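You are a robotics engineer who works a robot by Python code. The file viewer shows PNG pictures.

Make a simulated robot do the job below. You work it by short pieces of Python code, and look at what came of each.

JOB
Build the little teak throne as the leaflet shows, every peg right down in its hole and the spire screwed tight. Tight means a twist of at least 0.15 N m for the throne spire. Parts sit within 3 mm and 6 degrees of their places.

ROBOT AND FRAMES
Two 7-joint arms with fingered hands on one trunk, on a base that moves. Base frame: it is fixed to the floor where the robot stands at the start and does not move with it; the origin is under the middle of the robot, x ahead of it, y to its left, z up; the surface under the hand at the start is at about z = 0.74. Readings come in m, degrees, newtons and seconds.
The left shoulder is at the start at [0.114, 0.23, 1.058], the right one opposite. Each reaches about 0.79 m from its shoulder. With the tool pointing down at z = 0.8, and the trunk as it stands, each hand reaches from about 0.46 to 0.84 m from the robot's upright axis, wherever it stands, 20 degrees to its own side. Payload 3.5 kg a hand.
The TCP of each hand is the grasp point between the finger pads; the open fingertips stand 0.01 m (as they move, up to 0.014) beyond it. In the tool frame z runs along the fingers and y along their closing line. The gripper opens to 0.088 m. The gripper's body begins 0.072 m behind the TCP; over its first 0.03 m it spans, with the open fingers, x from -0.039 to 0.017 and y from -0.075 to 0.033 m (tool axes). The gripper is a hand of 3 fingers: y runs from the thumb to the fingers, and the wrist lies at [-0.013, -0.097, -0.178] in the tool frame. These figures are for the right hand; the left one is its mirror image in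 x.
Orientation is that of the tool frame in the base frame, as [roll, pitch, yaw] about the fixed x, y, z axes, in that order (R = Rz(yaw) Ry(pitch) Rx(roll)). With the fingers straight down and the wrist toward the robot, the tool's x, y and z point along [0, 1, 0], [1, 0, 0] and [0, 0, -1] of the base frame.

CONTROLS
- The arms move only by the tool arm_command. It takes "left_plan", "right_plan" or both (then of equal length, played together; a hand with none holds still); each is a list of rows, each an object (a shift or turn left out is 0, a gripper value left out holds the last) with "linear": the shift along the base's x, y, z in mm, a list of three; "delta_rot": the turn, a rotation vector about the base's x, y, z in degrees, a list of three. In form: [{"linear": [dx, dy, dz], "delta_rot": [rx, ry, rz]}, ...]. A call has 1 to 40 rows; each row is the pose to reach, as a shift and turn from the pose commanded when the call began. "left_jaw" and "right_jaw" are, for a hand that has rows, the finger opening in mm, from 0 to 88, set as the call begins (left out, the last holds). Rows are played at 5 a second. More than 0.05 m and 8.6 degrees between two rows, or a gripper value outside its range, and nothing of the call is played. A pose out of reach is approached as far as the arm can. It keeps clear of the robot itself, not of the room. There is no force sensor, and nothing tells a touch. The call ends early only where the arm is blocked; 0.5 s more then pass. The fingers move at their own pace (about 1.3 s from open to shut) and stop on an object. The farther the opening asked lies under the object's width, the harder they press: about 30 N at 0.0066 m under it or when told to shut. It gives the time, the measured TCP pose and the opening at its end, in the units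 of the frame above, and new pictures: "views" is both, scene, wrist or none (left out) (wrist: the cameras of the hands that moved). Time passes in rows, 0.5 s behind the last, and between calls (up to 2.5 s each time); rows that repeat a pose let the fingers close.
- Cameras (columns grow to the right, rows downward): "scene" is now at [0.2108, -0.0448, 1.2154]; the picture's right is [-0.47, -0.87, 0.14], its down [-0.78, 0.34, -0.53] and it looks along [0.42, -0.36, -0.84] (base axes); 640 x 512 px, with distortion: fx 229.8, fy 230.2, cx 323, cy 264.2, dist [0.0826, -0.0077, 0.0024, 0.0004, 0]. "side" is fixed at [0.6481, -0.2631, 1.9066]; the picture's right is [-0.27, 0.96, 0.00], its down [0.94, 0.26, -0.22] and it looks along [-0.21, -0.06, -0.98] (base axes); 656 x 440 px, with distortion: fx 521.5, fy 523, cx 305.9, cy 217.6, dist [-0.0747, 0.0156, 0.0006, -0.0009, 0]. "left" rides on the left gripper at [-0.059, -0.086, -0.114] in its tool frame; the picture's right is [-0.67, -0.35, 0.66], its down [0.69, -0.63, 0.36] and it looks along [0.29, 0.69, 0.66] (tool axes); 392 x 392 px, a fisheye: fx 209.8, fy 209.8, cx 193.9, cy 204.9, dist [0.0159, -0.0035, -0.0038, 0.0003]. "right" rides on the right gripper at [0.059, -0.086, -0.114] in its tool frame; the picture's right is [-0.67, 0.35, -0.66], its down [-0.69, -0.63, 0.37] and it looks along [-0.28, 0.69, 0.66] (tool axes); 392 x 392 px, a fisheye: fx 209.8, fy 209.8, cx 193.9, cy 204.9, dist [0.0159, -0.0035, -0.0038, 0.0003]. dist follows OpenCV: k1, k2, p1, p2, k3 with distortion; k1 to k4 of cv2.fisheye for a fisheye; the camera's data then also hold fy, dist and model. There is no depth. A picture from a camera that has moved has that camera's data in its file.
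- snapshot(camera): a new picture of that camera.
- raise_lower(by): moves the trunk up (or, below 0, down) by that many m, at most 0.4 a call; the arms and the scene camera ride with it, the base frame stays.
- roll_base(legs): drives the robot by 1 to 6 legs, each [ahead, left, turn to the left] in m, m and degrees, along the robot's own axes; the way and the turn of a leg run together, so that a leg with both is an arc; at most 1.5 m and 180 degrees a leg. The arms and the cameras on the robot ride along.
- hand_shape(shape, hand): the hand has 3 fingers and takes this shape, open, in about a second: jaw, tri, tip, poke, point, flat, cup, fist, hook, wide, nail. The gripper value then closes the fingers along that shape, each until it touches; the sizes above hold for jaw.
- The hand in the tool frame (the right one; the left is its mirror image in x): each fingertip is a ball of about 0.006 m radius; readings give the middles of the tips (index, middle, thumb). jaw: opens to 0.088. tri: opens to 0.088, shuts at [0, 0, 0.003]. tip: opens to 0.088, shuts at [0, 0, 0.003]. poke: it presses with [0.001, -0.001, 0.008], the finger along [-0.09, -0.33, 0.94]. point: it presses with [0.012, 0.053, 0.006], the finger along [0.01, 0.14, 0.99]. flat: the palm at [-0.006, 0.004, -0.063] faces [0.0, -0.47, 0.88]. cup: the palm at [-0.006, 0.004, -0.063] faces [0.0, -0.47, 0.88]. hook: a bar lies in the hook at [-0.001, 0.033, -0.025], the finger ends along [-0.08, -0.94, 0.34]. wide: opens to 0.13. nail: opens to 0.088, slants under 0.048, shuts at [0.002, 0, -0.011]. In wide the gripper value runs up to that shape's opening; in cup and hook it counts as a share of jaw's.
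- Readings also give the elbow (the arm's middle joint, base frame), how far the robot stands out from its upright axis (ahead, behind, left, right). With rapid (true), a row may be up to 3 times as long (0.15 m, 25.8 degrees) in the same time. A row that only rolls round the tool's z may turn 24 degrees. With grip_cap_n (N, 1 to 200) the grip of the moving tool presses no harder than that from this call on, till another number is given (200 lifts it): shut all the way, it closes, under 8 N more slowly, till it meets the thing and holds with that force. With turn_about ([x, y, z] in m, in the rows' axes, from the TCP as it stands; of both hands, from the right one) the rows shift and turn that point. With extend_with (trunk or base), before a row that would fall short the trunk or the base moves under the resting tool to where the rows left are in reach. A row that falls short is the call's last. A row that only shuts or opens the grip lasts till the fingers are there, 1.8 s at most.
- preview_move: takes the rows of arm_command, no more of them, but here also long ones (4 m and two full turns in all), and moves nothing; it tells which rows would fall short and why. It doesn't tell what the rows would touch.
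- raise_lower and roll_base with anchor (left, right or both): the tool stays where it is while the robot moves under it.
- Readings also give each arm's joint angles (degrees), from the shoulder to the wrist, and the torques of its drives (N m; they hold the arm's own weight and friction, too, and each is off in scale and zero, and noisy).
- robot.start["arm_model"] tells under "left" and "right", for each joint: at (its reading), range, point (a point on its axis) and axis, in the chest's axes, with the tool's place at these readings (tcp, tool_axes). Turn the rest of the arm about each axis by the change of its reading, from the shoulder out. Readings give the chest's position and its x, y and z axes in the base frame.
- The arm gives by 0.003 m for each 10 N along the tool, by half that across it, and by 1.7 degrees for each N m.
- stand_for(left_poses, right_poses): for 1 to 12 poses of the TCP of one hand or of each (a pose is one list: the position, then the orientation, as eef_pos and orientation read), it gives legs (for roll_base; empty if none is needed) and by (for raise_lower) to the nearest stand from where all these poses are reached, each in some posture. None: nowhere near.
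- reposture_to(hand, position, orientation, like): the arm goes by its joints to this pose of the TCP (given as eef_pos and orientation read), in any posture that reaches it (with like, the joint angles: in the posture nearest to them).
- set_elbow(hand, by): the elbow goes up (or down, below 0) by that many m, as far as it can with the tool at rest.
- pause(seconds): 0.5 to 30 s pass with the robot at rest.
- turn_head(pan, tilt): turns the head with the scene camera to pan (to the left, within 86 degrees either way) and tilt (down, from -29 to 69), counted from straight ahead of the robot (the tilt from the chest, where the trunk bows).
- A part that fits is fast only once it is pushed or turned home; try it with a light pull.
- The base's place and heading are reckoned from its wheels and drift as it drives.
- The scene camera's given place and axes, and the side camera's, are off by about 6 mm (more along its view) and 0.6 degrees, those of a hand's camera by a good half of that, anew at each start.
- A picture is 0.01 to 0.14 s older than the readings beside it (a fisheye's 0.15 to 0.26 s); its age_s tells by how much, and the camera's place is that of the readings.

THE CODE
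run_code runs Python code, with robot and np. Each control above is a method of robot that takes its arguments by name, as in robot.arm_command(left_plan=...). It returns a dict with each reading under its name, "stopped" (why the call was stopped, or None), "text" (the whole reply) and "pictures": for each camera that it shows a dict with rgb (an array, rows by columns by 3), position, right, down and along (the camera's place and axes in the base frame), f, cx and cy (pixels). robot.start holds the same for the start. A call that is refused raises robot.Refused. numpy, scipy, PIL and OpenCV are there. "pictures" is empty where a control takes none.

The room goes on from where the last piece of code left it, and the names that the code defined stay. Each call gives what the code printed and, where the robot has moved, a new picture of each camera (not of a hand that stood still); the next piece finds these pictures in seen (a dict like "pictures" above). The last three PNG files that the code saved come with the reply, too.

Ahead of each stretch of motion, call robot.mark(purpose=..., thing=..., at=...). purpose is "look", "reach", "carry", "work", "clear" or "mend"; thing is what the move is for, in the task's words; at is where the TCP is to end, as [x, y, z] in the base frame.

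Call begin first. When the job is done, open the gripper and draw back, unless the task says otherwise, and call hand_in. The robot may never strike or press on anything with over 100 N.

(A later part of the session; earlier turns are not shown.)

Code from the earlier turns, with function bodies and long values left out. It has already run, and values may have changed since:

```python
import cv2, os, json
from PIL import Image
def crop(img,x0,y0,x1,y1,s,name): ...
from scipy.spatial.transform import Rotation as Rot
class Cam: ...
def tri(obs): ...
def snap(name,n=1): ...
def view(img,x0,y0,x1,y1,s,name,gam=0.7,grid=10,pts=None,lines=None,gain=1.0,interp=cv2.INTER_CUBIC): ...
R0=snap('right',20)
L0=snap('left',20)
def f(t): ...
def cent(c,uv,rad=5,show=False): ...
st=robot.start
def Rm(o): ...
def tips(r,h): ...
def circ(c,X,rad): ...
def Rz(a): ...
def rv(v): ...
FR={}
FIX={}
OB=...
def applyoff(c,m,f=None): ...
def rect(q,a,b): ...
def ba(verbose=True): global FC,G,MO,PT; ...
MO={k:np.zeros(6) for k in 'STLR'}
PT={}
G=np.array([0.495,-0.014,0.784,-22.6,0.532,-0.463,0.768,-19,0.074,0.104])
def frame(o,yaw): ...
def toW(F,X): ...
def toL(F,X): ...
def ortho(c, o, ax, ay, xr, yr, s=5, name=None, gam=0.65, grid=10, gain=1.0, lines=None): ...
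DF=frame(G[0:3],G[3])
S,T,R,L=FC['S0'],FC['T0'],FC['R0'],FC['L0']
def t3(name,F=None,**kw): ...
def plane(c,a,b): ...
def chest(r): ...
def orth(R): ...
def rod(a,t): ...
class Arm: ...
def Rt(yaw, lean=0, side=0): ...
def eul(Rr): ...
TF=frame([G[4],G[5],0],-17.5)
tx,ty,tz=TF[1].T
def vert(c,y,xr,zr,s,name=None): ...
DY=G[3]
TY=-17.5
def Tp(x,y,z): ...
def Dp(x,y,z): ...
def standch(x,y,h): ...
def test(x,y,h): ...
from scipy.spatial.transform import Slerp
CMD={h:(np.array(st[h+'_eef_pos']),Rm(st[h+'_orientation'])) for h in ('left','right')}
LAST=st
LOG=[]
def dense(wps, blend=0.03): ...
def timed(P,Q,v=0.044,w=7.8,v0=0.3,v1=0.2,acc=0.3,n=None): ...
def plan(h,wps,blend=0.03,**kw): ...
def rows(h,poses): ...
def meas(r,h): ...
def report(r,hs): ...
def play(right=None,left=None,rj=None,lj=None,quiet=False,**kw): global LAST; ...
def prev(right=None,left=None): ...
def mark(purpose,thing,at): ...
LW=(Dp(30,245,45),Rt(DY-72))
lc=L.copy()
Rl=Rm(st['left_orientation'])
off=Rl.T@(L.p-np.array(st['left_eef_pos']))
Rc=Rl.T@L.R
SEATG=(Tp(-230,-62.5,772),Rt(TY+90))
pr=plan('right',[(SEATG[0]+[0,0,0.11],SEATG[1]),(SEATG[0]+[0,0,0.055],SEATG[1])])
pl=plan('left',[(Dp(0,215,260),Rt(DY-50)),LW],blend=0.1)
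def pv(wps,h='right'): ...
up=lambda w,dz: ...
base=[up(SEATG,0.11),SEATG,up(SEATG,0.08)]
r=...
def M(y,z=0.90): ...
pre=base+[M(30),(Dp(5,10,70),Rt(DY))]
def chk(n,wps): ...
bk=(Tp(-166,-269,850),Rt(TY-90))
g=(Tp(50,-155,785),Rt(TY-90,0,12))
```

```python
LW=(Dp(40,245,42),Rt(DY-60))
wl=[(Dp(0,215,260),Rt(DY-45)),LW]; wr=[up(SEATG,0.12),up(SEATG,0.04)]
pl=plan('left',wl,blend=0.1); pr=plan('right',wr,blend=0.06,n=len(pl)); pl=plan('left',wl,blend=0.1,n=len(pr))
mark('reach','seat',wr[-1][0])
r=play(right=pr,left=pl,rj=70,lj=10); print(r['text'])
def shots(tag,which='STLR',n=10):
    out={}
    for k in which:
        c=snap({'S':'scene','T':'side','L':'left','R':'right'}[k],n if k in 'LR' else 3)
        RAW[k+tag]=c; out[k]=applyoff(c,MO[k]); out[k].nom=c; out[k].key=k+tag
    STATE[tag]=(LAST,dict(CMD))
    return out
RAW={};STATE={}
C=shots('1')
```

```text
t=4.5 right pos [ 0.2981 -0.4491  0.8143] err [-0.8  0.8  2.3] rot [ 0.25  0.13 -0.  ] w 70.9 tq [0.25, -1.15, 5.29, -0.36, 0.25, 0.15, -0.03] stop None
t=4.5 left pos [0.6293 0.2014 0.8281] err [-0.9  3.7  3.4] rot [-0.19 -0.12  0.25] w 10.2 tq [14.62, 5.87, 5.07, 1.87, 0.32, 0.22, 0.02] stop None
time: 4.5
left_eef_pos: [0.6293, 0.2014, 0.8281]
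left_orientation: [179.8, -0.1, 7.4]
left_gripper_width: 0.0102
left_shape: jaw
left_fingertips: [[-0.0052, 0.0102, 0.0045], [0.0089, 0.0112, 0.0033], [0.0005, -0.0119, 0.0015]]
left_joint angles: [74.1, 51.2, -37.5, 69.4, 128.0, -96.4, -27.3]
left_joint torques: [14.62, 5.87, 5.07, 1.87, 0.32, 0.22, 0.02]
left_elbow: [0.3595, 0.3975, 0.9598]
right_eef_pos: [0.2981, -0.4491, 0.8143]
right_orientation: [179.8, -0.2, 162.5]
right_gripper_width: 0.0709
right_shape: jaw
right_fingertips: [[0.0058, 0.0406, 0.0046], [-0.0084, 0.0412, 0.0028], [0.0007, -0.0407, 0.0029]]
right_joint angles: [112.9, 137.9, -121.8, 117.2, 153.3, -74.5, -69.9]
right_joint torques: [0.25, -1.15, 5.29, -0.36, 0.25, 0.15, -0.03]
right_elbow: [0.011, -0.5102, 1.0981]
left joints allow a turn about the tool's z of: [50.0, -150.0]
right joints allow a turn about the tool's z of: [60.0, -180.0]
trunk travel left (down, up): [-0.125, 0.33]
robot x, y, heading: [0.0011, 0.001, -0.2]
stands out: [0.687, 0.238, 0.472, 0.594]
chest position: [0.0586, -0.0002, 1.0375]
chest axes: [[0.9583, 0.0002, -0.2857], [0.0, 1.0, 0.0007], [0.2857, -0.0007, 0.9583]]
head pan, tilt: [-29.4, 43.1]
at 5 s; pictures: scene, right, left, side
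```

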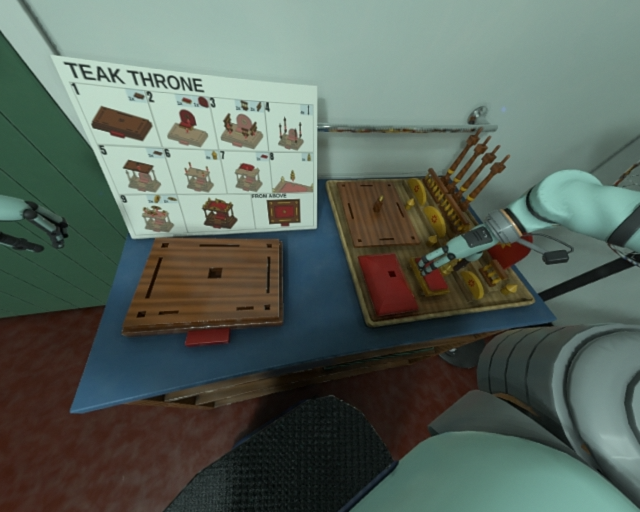

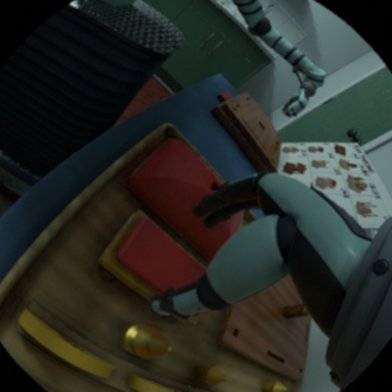

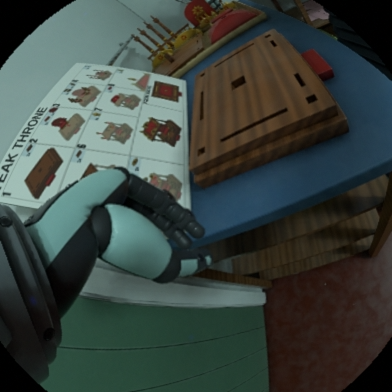

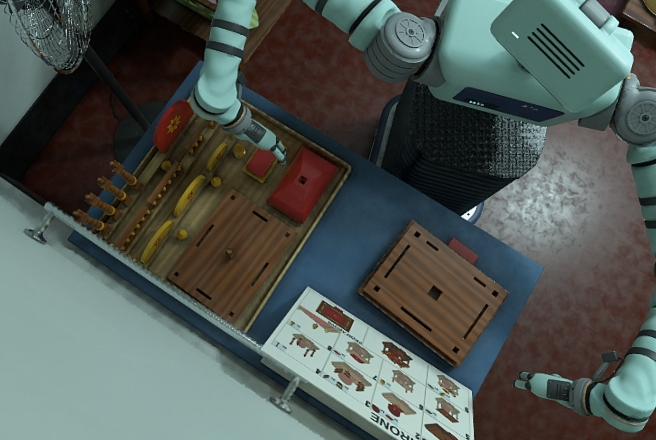

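```python
def holeobs(c,X,Rf,half=(5,5),search=4,iters=3):
    X=np.array(X,float); px=np.linalg.norm(X-c.p)/c.K[0,0]*1000
    d=(X-c.p)/np.linalg.norm(X-c.p); px/=max(0.3,abs(d[2]))**.5
    for it in range(iters):
        m=search if it==0 else 0
        hx,hy=half[0]+1.3*px+m,half[1]+1.3*px+m
        U,V=np.meshgrid(np.linspace(-hx-2,hx+2,61),np.linspace(-hy-2,hy+2,61))
        Q=X+(U[...,None]*Rf[:,0]+V[...,None]*Rf[:,1])/1000
        uv=c.proj(Q.reshape(-1,3)).reshape(61,61,2).astype(np.float32)
        p=cv2.remap(np.asarray(c.img[...,0],np.float32),uv[...,0],uv[...,1],cv2.INTER_CUBIC)
        ins=(abs(U)<=hx)&(abs(V)<=hy); bg=np.median(p[~ins]); mn=np.percentile(p[ins],2)
        w=np.clip(((bg-p)/(bg-mn+1e-6)-0.25)/0.4,0,1)*ins
        X=X+((w*U).sum()*Rf[:,0]+(w*V).sum()*Rf[:,1])/(w.sum()+1e-9)/1000
    return c.proj(X)[0],X,(bg-mn)/bg
for k in C: print(k,C[k].nom.p)
Rr=Rm(st['right_orientation']); MNT={'R':(np.array([0.0585,-0.0858,-0.1145]),Rr.T@R0.R),'L':(np.array([-0.0585,-0.0858,-0.1145]),Rm(st['left_orientation']).T@L0.R)}
def tool_from(c,k):
    Rt_=c.R@MNT[k][1].T; return c.p-Rt_@MNT[k][0],Rt_
print(tool_from(C['R'].nom,'R')[0],tool_from(C['L'].nom,'L')[0])
def box(F,c,s):
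    c=np.array(c,float);s=np.array(s,float)/2
    V=lambda a,b,d: toW(F,(c+s*[a,b,d])/1000)
    E=[]
    for d in (-1,1): E.append(np.array([V(-1,-1,d),V(1,-1,d),V(1,1,d),V(-1,1,d),V(-1,-1,d)]))
    for a in (-1,1):
        for b in (-1,1): E.append(np.array([V(a,b,-1),V(a,b,1)]))
    return E
def sub(l,n=8):
    l=np.array(l); return np.vstack([l[i]+(l[i+1]-l[i])*np.linspace(0,1,n)[:,None] for i in range(len(l)-1)])
def ov(c,E,name=None,pad=15,size=800,gam=0.6,grid=10,box_=None,draw=True,gain=1.0):
    ls=[(c.proj(sub(e[0])),e[1]) if isinstance(e,tuple) else (c.proj(sub(e)),(0,255,0)) for e in E]
    if box_ is None:
        a=np.vstack([l[0] for l in ls]); lo=a.min(0)-pad; hi=a.max(0)+pad; m=(lo+hi)/2; h=(hi-lo).max()/2; box_=(m[0]-h,m[1]-h,m[0]+h,m[1]+h)
    s=size/(box_[2]-box_[0])
    im=view(c.img,*box_,s,None,gam=gam,grid=grid,lines=ls if draw else None,gain=gain)
    im=cv2.copyMakeBorder(im,0,2,0,2,cv2.BORDER_CONSTANT)[:int(round(size*(box_[3]-box_[1])/(box_[2]-box_[0]))),:size]
    if name: Image.fromarray(im).save(name)
    return im
def save(name,*ims):
    h=max(i.shape[0] for i in ims); Image.fromarray(np.hstack([cv2.copyMakeBorder(i,0,h-i.shape[0],0,4,cv2.BORDER_CONSTANT) for i in ims])).save(name)
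def dais_edges(F=None):
    F=F or DF; E=[]
    def rc(x,y,a,b): return box(F,(x,y,0),(a,b,0))[0]
    for x in (-74,74):
        for y in (-104,104): E.append(rc(x,y,10.5,10.5))
    E+=[rc(5,0,23,23),rc(74,0,5.5,80),rc(0,104,90,5.5),rc(0,-104,90,5.5),rc(-74,63.5,5.5,30),rc(-74,-63.5,5.5,30),rc(0,0,190,250)]
    return E
E=box(TF,(-219.5,-62.5,769),(100,56,10))+box(TF,(-219.5,-62.5,777.5),(86,44,7))
save('a.png',ov(C['R'],E),ov(C['T'],E))
save('b.png',ov(C['L'],dais_edges(),pad=5),ov(C['R'],dais_edges(),pad=5))
```

```text
S [ 0.2116 -0.0437  1.2145]
T [ 0.6481 -0.2631  1.9066]
L [0.5615 0.2782 0.9412]
R [ 0.2169 -0.5126  0.9279]
[ 0.2985 -0.4476  0.8138] [0.6304 0.2002 0.8269]
at 5 s; pictures: a.png, b.png
```

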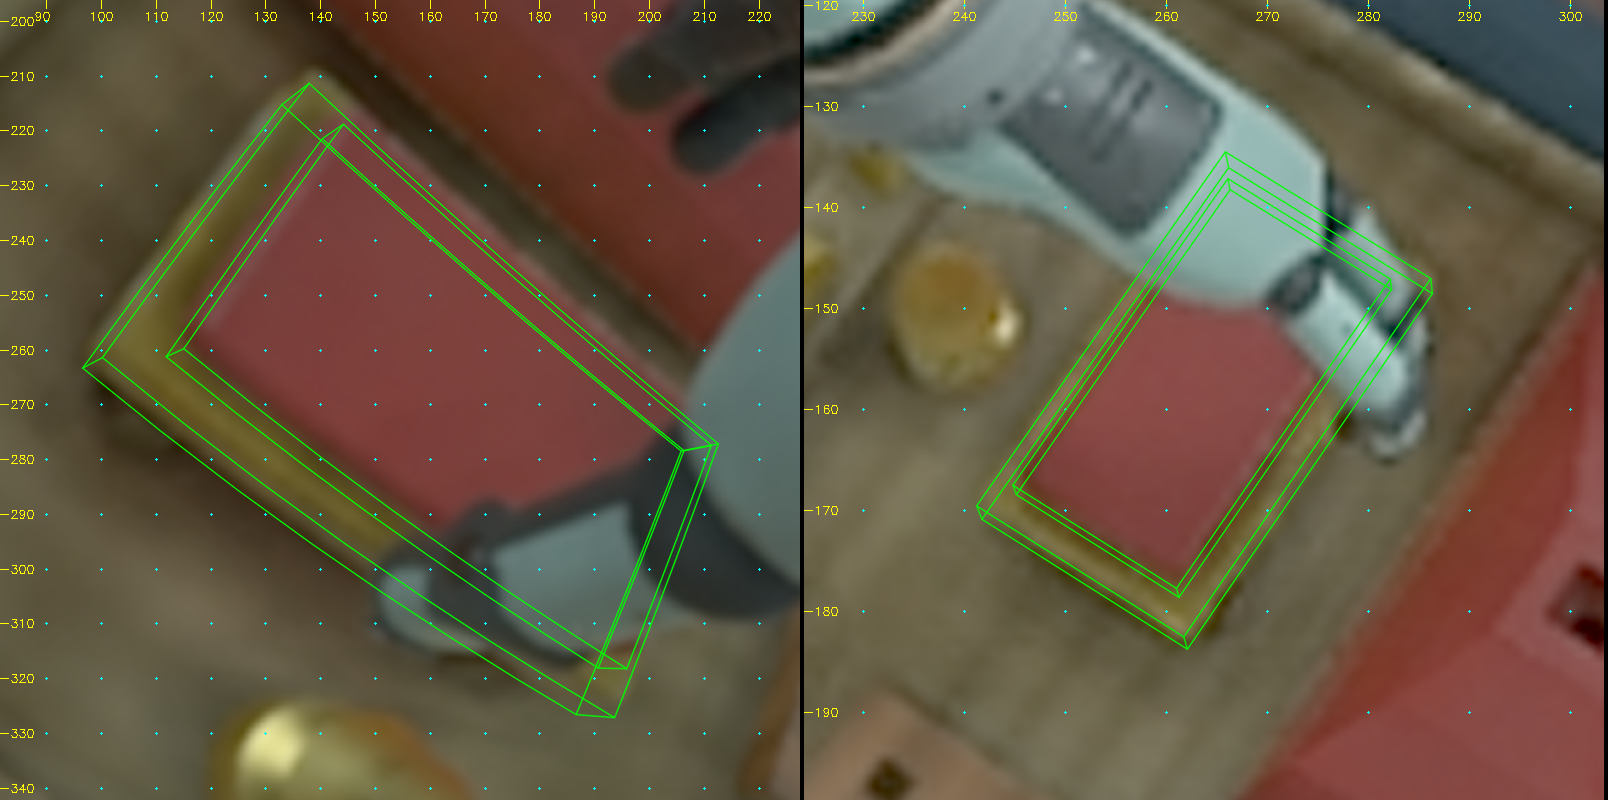

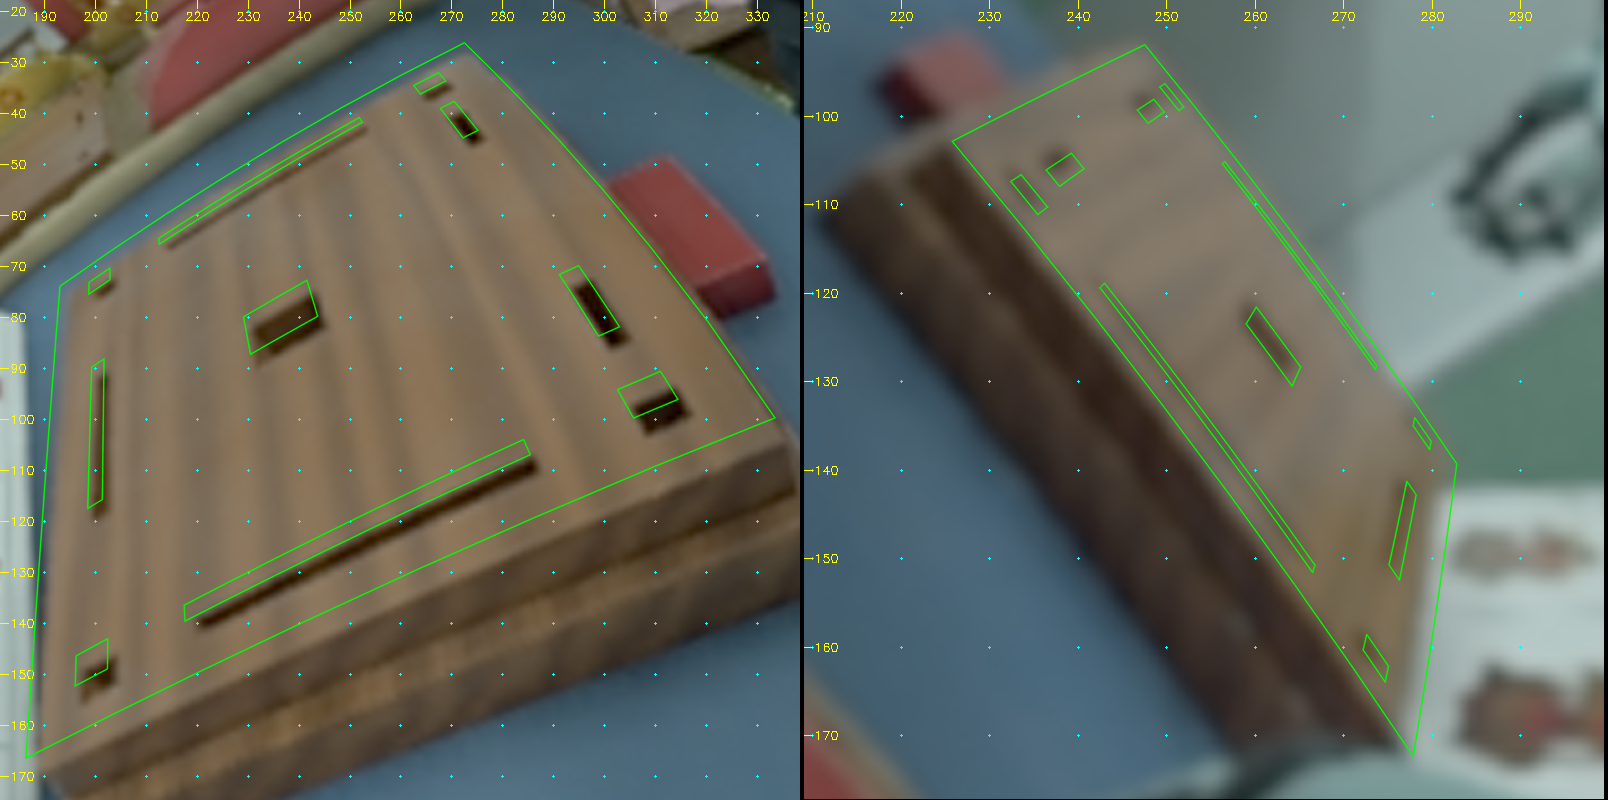

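```python
for k in 'STLR': FR[k+'1']=(k,RAW[k+'1'])
DH={'dFL':((-74,104),(5,5)),'dFR':((-74,-104),(5,5)),'dBL':((74,104),(5,5)),'dBR':((74,-104),(5,5)),'dC':((5,0),(11.5,11.5))}
def addhole(fr,c,name,X,Rf,half,sig=0.3,search=4,pr=True):
    uv,Xn,con=holeobs(c,X,Rf,half,search); OB.append((fr,name,uv,sig))
    if pr: print(fr,name,uv.round(2),((Xn-X)@Rf*1000).round(1),round(con,2))
for n,(xy,hf) in DH.items():
    addhole('S1',C['S'],n,Dp(*xy,0),DF[1],hf); addhole('T1',C['T'],n,Dp(*xy,0),DF[1],hf)
for n,uv in {'dFL':(310.7,98.7),'dFR':(266.8,35.8),'dBL':(200.8,151),'dBR':(202,74.5),'dC':(238,82.4)}.items():
    addhole('L1',C['L'],n,C['L'].onz(uv,DF[0][2])[0],DF[1],DH[n][1],search=1)
for n in ('c1','c2','c3','c4'):
    addhole('S1',C['S'],n,PT[n],TF[1],(4,4)); addhole('T1',C['T'],n,PT[n],TF[1],(4,4))
CF=frame(G[4:7],G[7])
def can_edges(F):
    rc=lambda x,y,a,b: box(F,(x,y,0),(a,b,0))[0]
    return [rc(x,y,8,8) for x in (-104,104) for y in (-74,74)]+[rc(0,74,60,5),rc(0,-74,60,5),rc(104,0,5,40),rc(-104,0,5,40),rc(0,0,242,182)]+box(F,(0,0,17),(12,12,34))
save('a.png',ov(C['R'],can_edges(CF),box_=(200,250,340,390)),ov(C['R'],[circ_ for circ_ in []],box_=(140,190,260,330)))
def tipsnow(C,h,r):
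    k=h[0].upper(); p,Rr=tool_from(C[k].nom,k); return p+np.array(r[h+'_fingertips'])@Rr.T
def ball(c,X,rad=0.006):
    d=X-c.p; d/=np.linalg.norm(d); a=np.cross(d,[0.3,0.5,0.8]); a/=np.linalg.norm(a); b=np.cross(d,a)
    t=np.linspace(0,2*np.pi,16); return X+rad*(np.cos(t)[:,None]*a+np.sin(t)[:,None]*b)
tr=tipsnow(C,'right',LAST); tl=tipsnow(C,'left',LAST)
save('b.png',*[ov(C[k],[ball(C[k],x) for x in t],size=400,pad=8) for k,t in (('S',tr),('T',tr),('S',tl),('T',tl))])
save('c.png',*[ov(C[k],[ball(C[k],x) for x in t],size=520,pad=8) for k,t in (('R',tr),('R',tl),('L',tl))])
```

```text
S1 dFL [140.81 314.03] [-0.6  0.2  0. ] 0.82
T1 dFL [494.72 293.18] [-0.8  0.4  0. ] 0.97
S1 dFR [266.82 306.88] [-0.7 -0.5  0. ] 0.81
T1 dFR [416.77 234.15] [-0.5 -0.5  0. ] 0.99
S1 dBL [164.45 244.77] [0.7 0.2 0. ] 0.75
T1 dBL [455.23 349.53] [0.6 0.3 0. ] 0.97
S1 dBR [268.89 245.39] [ 0.2 -0.6  0. ] 0.69
T1 dBR [376.36 288.16] [ 0.5 -0.3  0. ] 0.96
S1 dC [214.7  272.65] [-0.2  0.   0. ] 0.78
T1 dC [434.58 292.49] [-0.4 -0.   0. ] 0.86
L1 dFL [311.16  98.43] [-0.6 -0.1  0. ] 0.92
L1 dFR [267.1   35.79] [-0.5  0.6  0. ] 0.62
L1 dBL [200.83 150.6 ] [-0.  -0.7  0. ] 0.79
L1 dBR [202.19  74.37] [-0.5  0.   0. ] 0.61
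L1 dC [237.92  81.97] [-0.  -1.3  0. ] 0.83
S1 c1 [359.3  240.18] [-0.3 -0.   0. ] 0.59
T1 c1 [286.94 234.56] [0.1 0.1 0. ] 0.68
S1 c2 [412.41 237.44] [0.  0.2 0. ] 0.61
T1 c2 [232.53 197.13] [ 0.2 -0.3  0. ] 0.76
S1 c3 [388.61 184.81] [-0.1  0.3  0. ] 0.56
T1 c3 [176.11 273.76] [-0.2 -0.   0. ] 0.9
S1 c4 [343.23 184.95] [ 0.5 -1.6  0. ] 0.38
T1 c4 [230.96 313.51] [-0.1  0.1  0. ] 0.84
at 5 s; pictures: a.png, b.png, c.png
```

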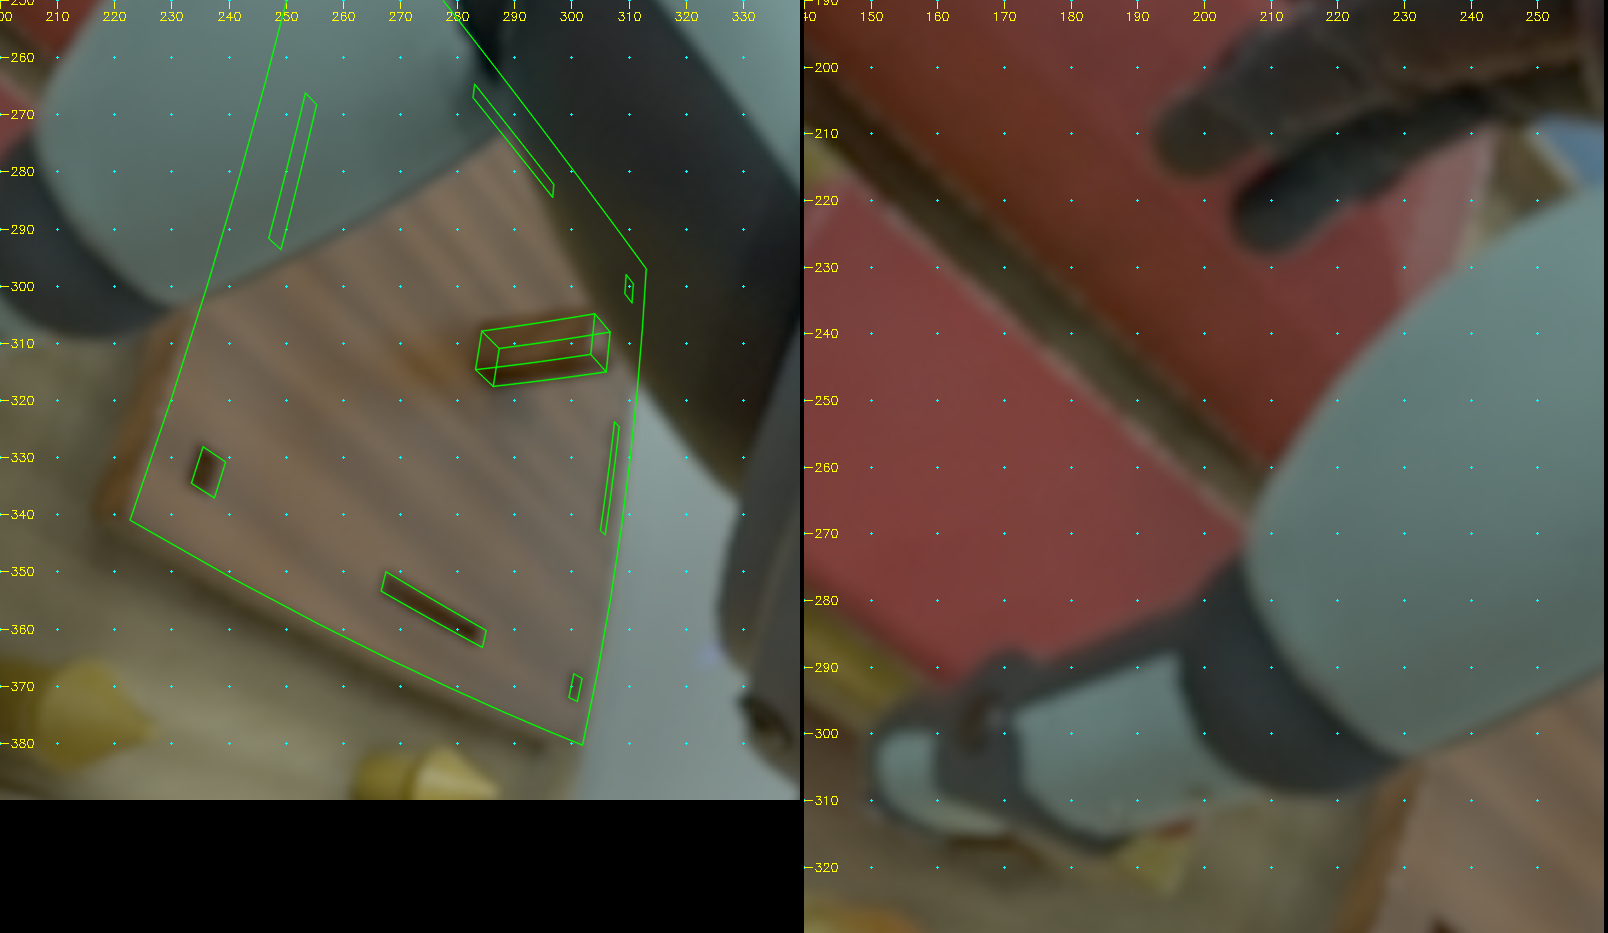

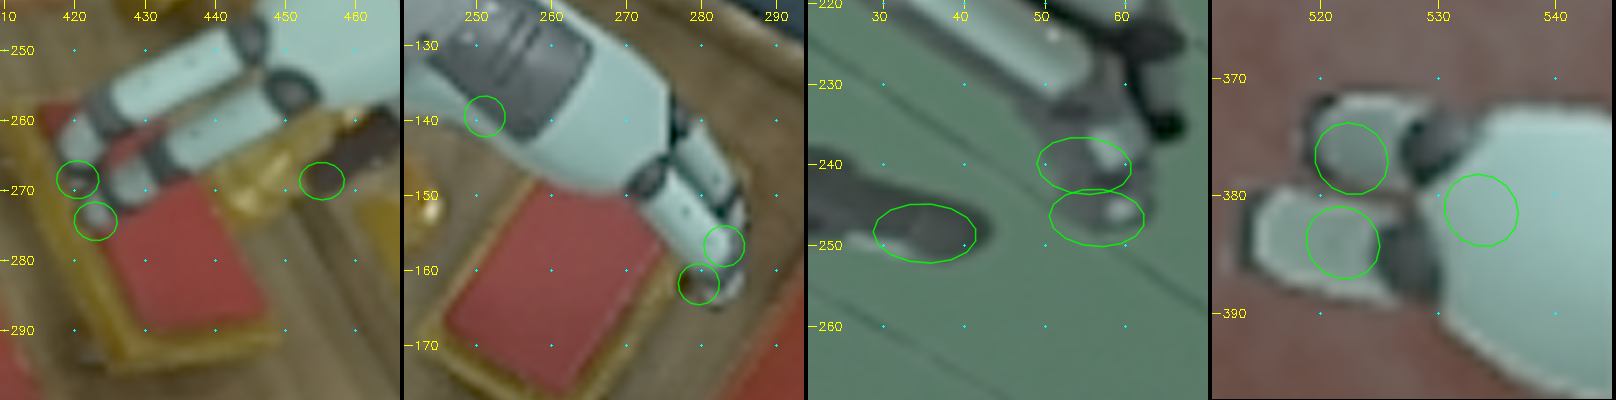

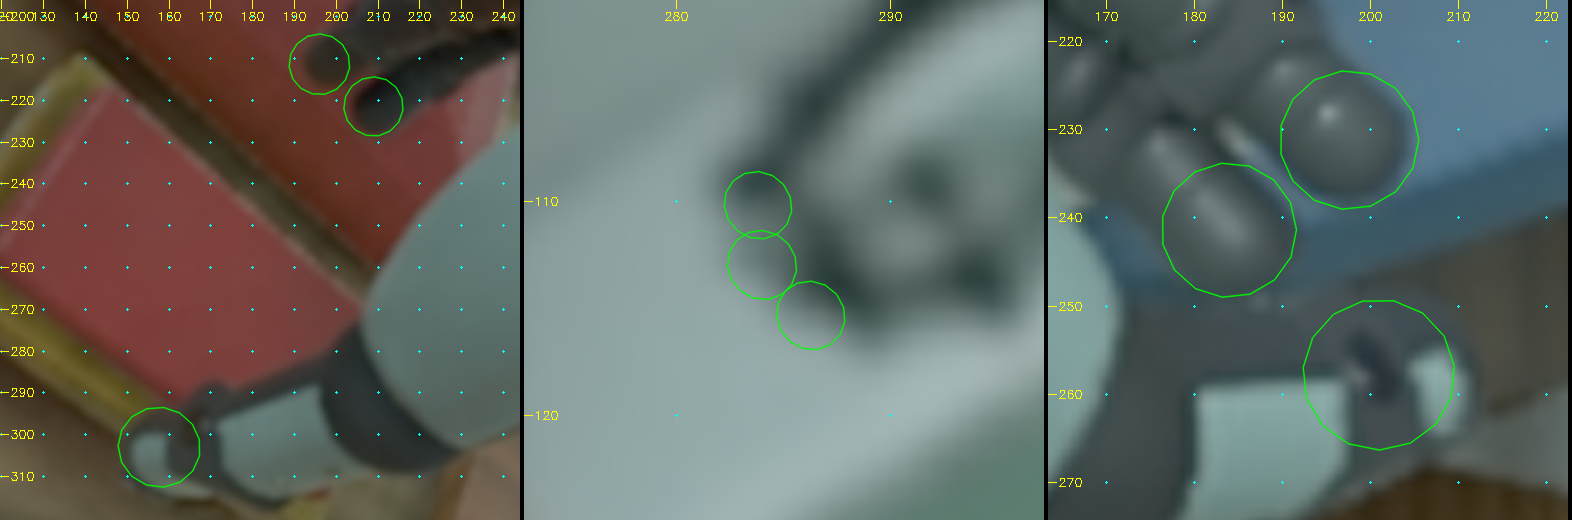

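```python
addhole('R1',C['R'],'c2',PT['c2'],TF[1],(4,4),search=2)
OB.append(('R1','c3',np.array([300.6,370.3]),0.6)); OB.append(('R1','dC',np.array([261.6,125.6]),0.6)); OB.append(('R1','dFR',np.array([237.6,105.3]),0.6))
cs=toW(CF,[0,-0.0744,0]); PT['cs']=cs
for f,c in (('R1',C['R']),('S1',C['S']),('T1',C['T'])): addhole(f,c,'cs',cs,CF[1],(30,2.5),search=1)
for i,n in enumerate('imt'): FIX['r1'+n]=(tr[i],0.001); FIX['l1'+n]=(tl[i],0.001)
OB+=[('R1','r1i',np.array([198.3,210.5]),1.),('R1','r1m',np.array([210.3,221.7]),1.),('R1','r1t',np.array([159,304.5]),2.),
     ('L1','l1i',np.array([196.7,230.8]),1.),('L1','l1m',np.array([183.8,241.]),1.),('L1','l1t',np.array([203,259.]),2.),
     ('S1','l1i',np.array([56.5,246.3]),1.),('S1','l1t',np.array([36.8,248.2]),1.),('S1','r1i',np.array([423.3,273.6]),1.),('R1','l1t',np.array([288,114.7]),1.)]
ba(); DF=frame(G[0:3],G[3]); DY=G[3]; CF=frame(G[4:7],G[7]); TF=frame([G[4],G[5],0],G[7]+1.8); TY=G[7]+1.8; DZ=G[6]-0.7705
print(DZ)
for k in 'STLR': im=C[k].img; n_=C[k].nom; C[k]=FC[k+'1']; C[k].nom=n_
E=box(TF,(-219.5,-62.5,769+DZ*1000),(100,56,10))+box(TF,(-219.5,-62.5,777.5+DZ*1000),(86,44,7))
save('a.png',ov(C['R'],E),ov(C['L'],dais_edges(),pad=5))
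```

```text
R1 c2 [235.46 332.03] [-1.4  0.3  0. ] 0.67
R1 cs [276.06 357.18] [-1.3 -0.   0. ] 0.65
S1 cs [399.58 208.89] [ 0.8 -0.3  0. ] 0.53
T1 cs [204.48 235.07] [ 0.5 -0.2  0. ] 0.79
cost 49.06925930483588 305
S [-2.674  -1.6845 -4.5341] [ 0.0298 -0.1307  0.3521] sd [1.327  1.2609 0.8648] [0.1356 0.1336 0.1025]
T [-0.1891  2.3996  1.7693] [-0.3702  0.2211  0.2555] sd [2.3823 2.7478 1.4401] [0.1491 0.1228 0.0942]
L [ 4.5643 -1.2915  1.5365] [-0.3383  0.4068  0.2081] sd [0.8129 0.7975 1.0692] [0.1163 0.1493 0.1048]
R [-0.2901 -5.636   8.4942] [-0.1627 -0.3591  0.202 ] sd [0.7343 0.8394 0.9032] [0.1311 0.1339 0.1121]
G [  0.4984  -0.0106   0.7805 -22.9203   0.5368  -0.4593   0.7682 -19.3619   0.0746   0.1048] sd [0.0006 0.0005 0.0007 0.1083 0.0007 0.0006 0.0008 0.1138 0.0001 0.0002]
[('T0', 'r0i', array([-0.46,  0.75])), ('T0', 'r0m', array([1.3 , 0.66])), ('T0', 'l0m', array([-1.56, -1.91])), ('L0', 'l0t', array([-0.06, -2.05])), ('S1', 'l1i', array([ 0.69, -0.85])), ('L1', 'l1i', array([0.84, 0.37])), ('L1', 'l1t', array([-1.1 , -0.85])), ('R1', 'dC', array([ 1.06, -0.23])), ('R1', 'dFR', array([-2.77,  2.86])), ('R1', 'r1t', array([ 0.31, -1.19])), ('R1', 'l1t', array([-3.  , -5.06]))]
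-0.0022844949110494284
at 5 s; pictures: a.png
```

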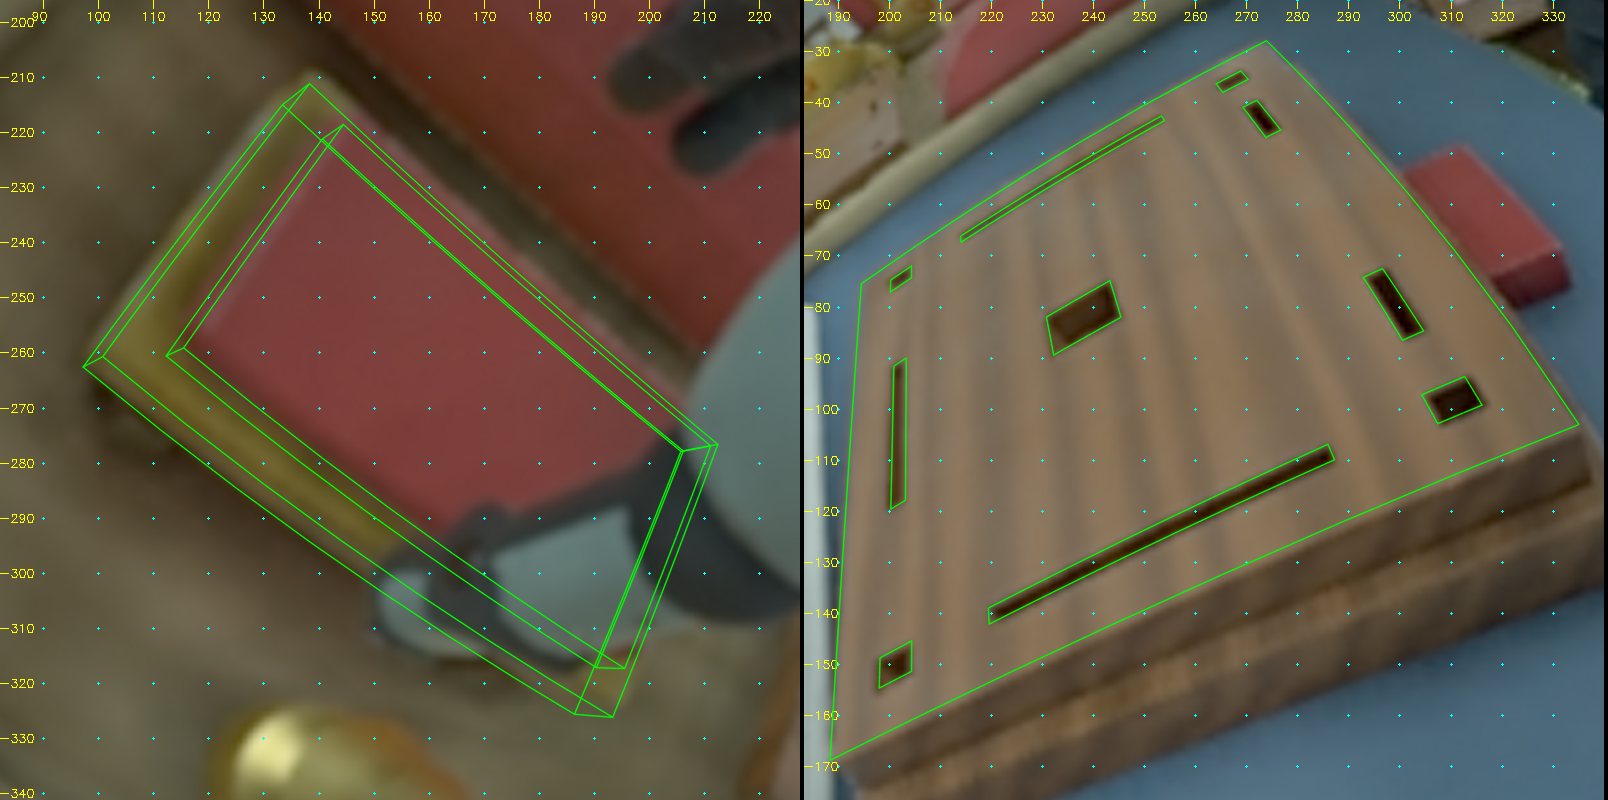

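```python
OB=[o for o in OB if not (o[0]=='R1' and o[1] in('dFR','l1t'))]
def dais_edges(F=None):
    F=F or DF; E=[]
    def rc(x,y,a,b): return box(F,(x,y,0),(a,b,0))[0]
    for x in (-75,75):
        for y in (-105,105): E.append(rc(x,y,10.5,10.5))
    E+=[rc(5,0,23,23),rc(75,0,5.5,80),rc(0,105,90,5.5),rc(0,-105,90,5.5),rc(-75,64,5.5,30),rc(-75,-64,5.5,30),rc(0,0,190,250)]
    return E
tx,ty,tz=TF[1].T; ex,ey,ez=DF[1].T
a=ortho(C['R'],Tp(0,-90.5,0),tx,tz,(-285,-160),(745,800),8,gam=0.5,grid=5)
b=ortho(FC['S0'],Tp(0,-34.5,0),tx,tz,(-285,-160),(745,800),8,gam=0.5,grid=5)
Image.fromarray(np.vstack([a,b])).save('a.png')
a=ortho(C['T'],Tp(0,0,772),-ty,tx,(20,140),(-285,-160),6,gam=0.5,grid=10)
b=ortho(C['R'],Tp(0,0,772),-ty,tx,(20,140),(-285,-160),6,gam=0.5,grid=10)
save('b.png',a,b)
```

```text
at 5 s; pictures: a.png, b.png
```

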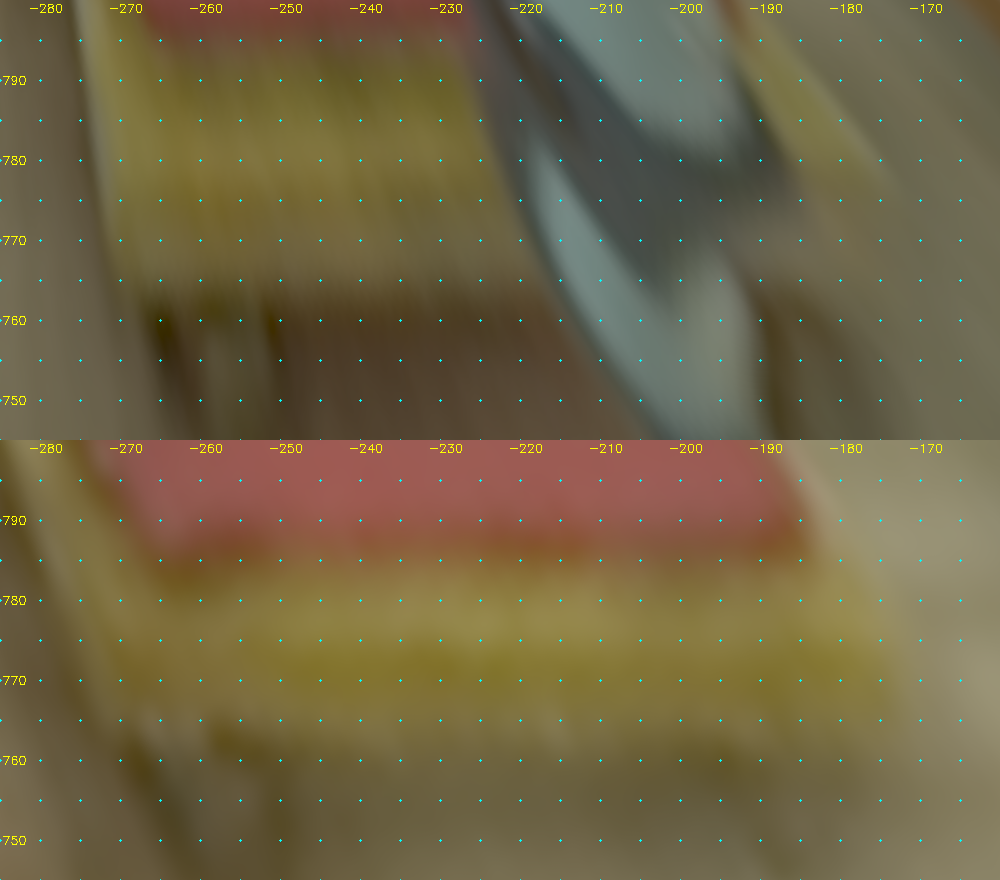

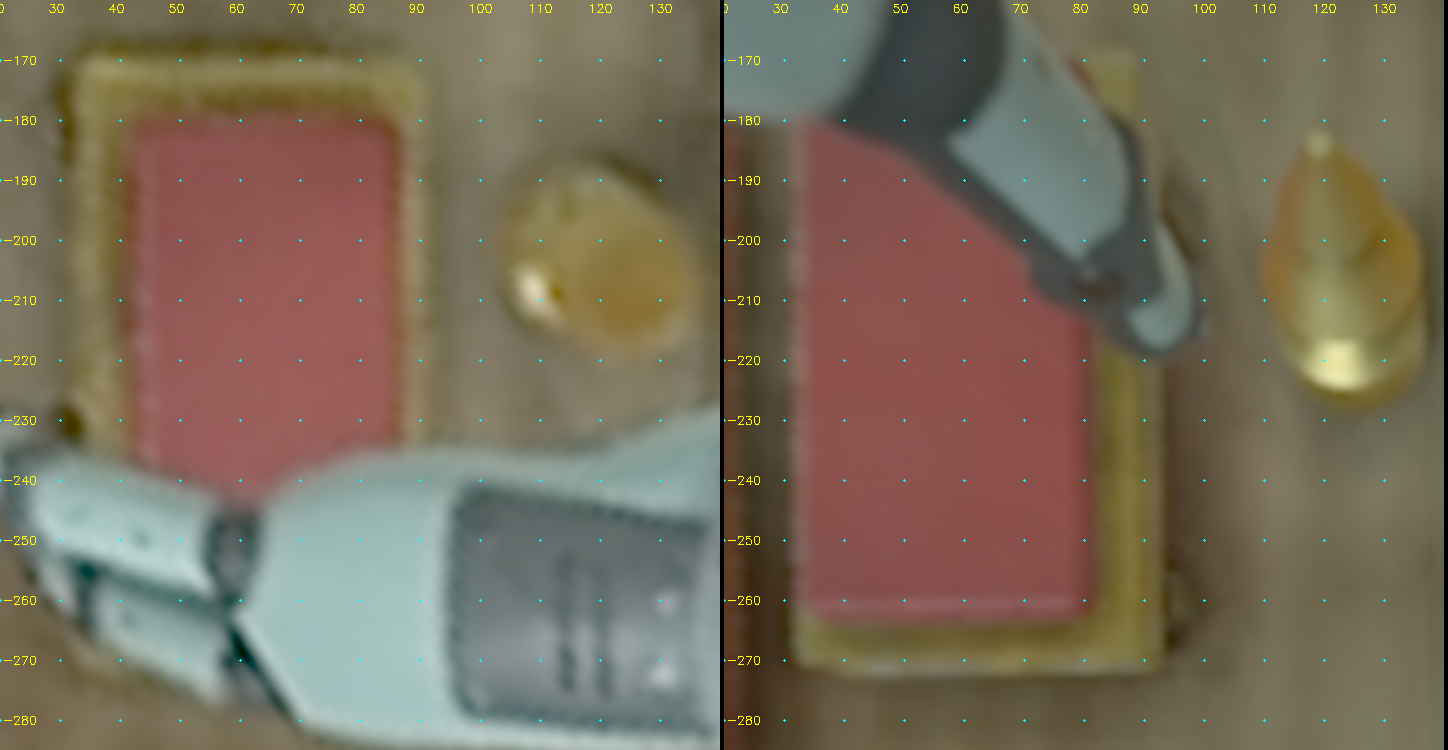

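```python
def now(h='right'):
    k=h[0].upper(); c=snap(h,1); return tool_from(c,k)
def err(h='right'):
    p,Rr=now(h); return p-CMD[h][0],Rot.from_matrix(Rr@CMD[h][1].T).as_rotvec(degrees=True)
e,er=err(); print(e*1000,er)
g=(Tp(-230,-63,773.5)-e*0.7,Rt(TY+90))
mark('reach','seat',g[0])
r=play(right=plan('right',[g],v=0.015))
C=shots('2','R'); print(toL(TF,now()[0])*1000)
E=box(TF,(-221,-63,769),(100,60,10))
ov(C['R'],E,'a.png',size=900);
```

```text
[-0.4332  2.2281  1.7832] [0.3402 0.0003 0.029 ]
t=6.0 right pos [ 0.2967 -0.4506  0.775 ] err [-2.1  0.9  2.7] rot [0.25 0.13 0.16] w 70.9 tq [0.66, -1.23, 5.35, 0.05, 0.17, 0.1, 0.04] stop None
[-232.2148  -63.4871  774.1966]
at 6 s; pictures: scene, right, side, a.png
```

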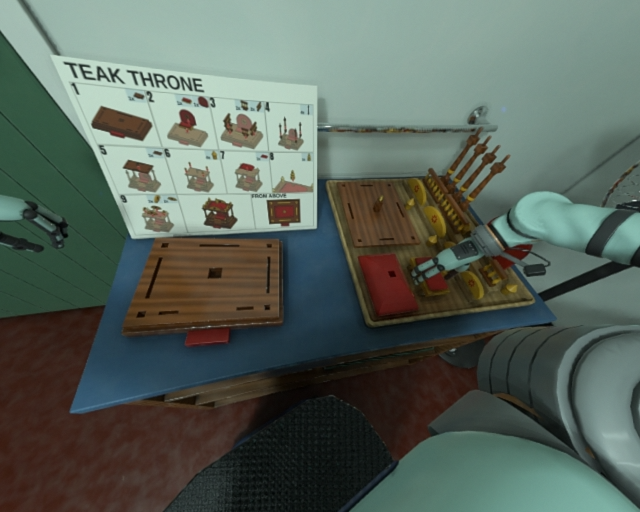

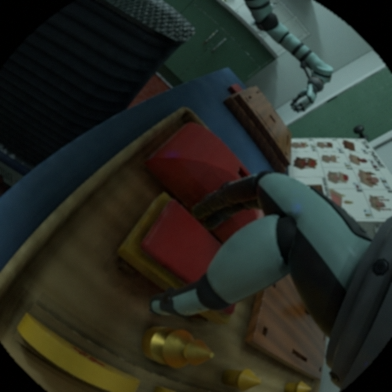

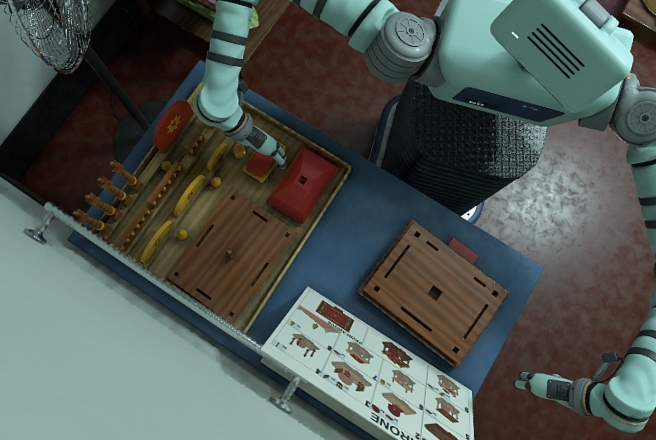

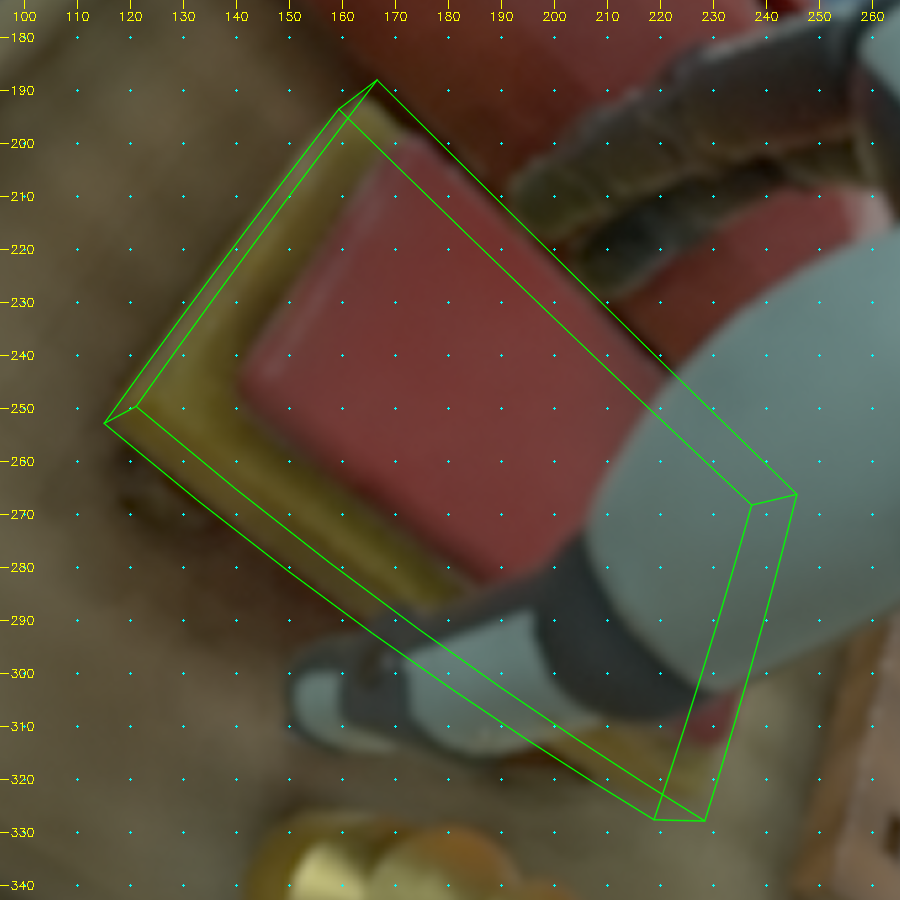

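```python
c=snap('right',40); C['R'].img=c.img
a=ov(C['R'],E,size=800,box_=(105,180,205,300),draw=False,gam=0.6,gain=2.0,grid=10)
b=ov(C['R'],E,size=800,box_=(170,270,270,390),draw=False,gam=0.6,gain=1.6,grid=10)
save('a.png',a,b)
```

```text
at 6 s; pictures: a.png
```

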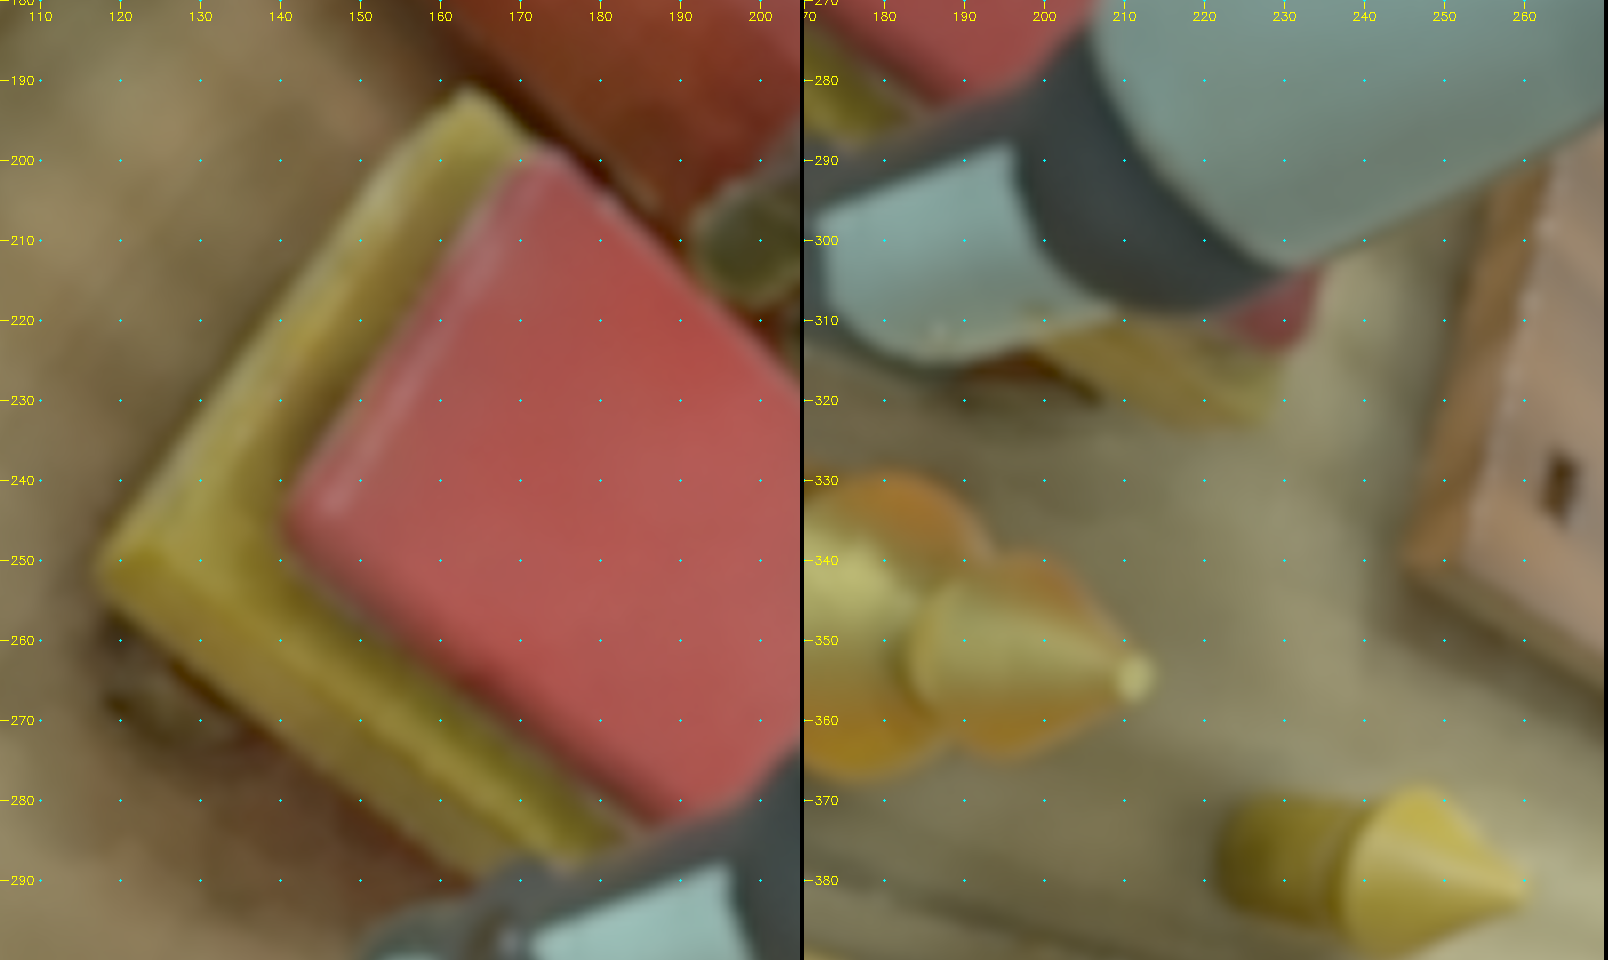

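```python
def grip(j=0,h='right',n=1,**kw):
    a={h:[CMD[h]]*n,h[0]+'j':j}; r=play(**a,**kw); print('tips',(np.array(r[h+'_fingertips'])*1000).round(1).tolist()); return r
r=grip(0)
print(err())
C=shots('3','R',20)
ov(C['R'],E,'a.png',size=800,gain=1.6);
```

```text
t=7.3 right pos [ 0.2967 -0.4506  0.7751] err [-2.1  0.9  2.8] rot [0.25 0.13 0.06] w 53.6 tq [0.64, -1.44, 5.08, -0.08, 0.22, 0.21, -0.03] stop None
tips [[4.8, 30.4, 3.2], [-9.1, 30.1, 2.9], [-0.2, -35.3, 2.7]]
(array([-0.0025,  0.0019,  0.0021]), array([0.2438, 0.0049, 0.13  ]))
at 7 s; pictures: scene, right, side, a.png
```

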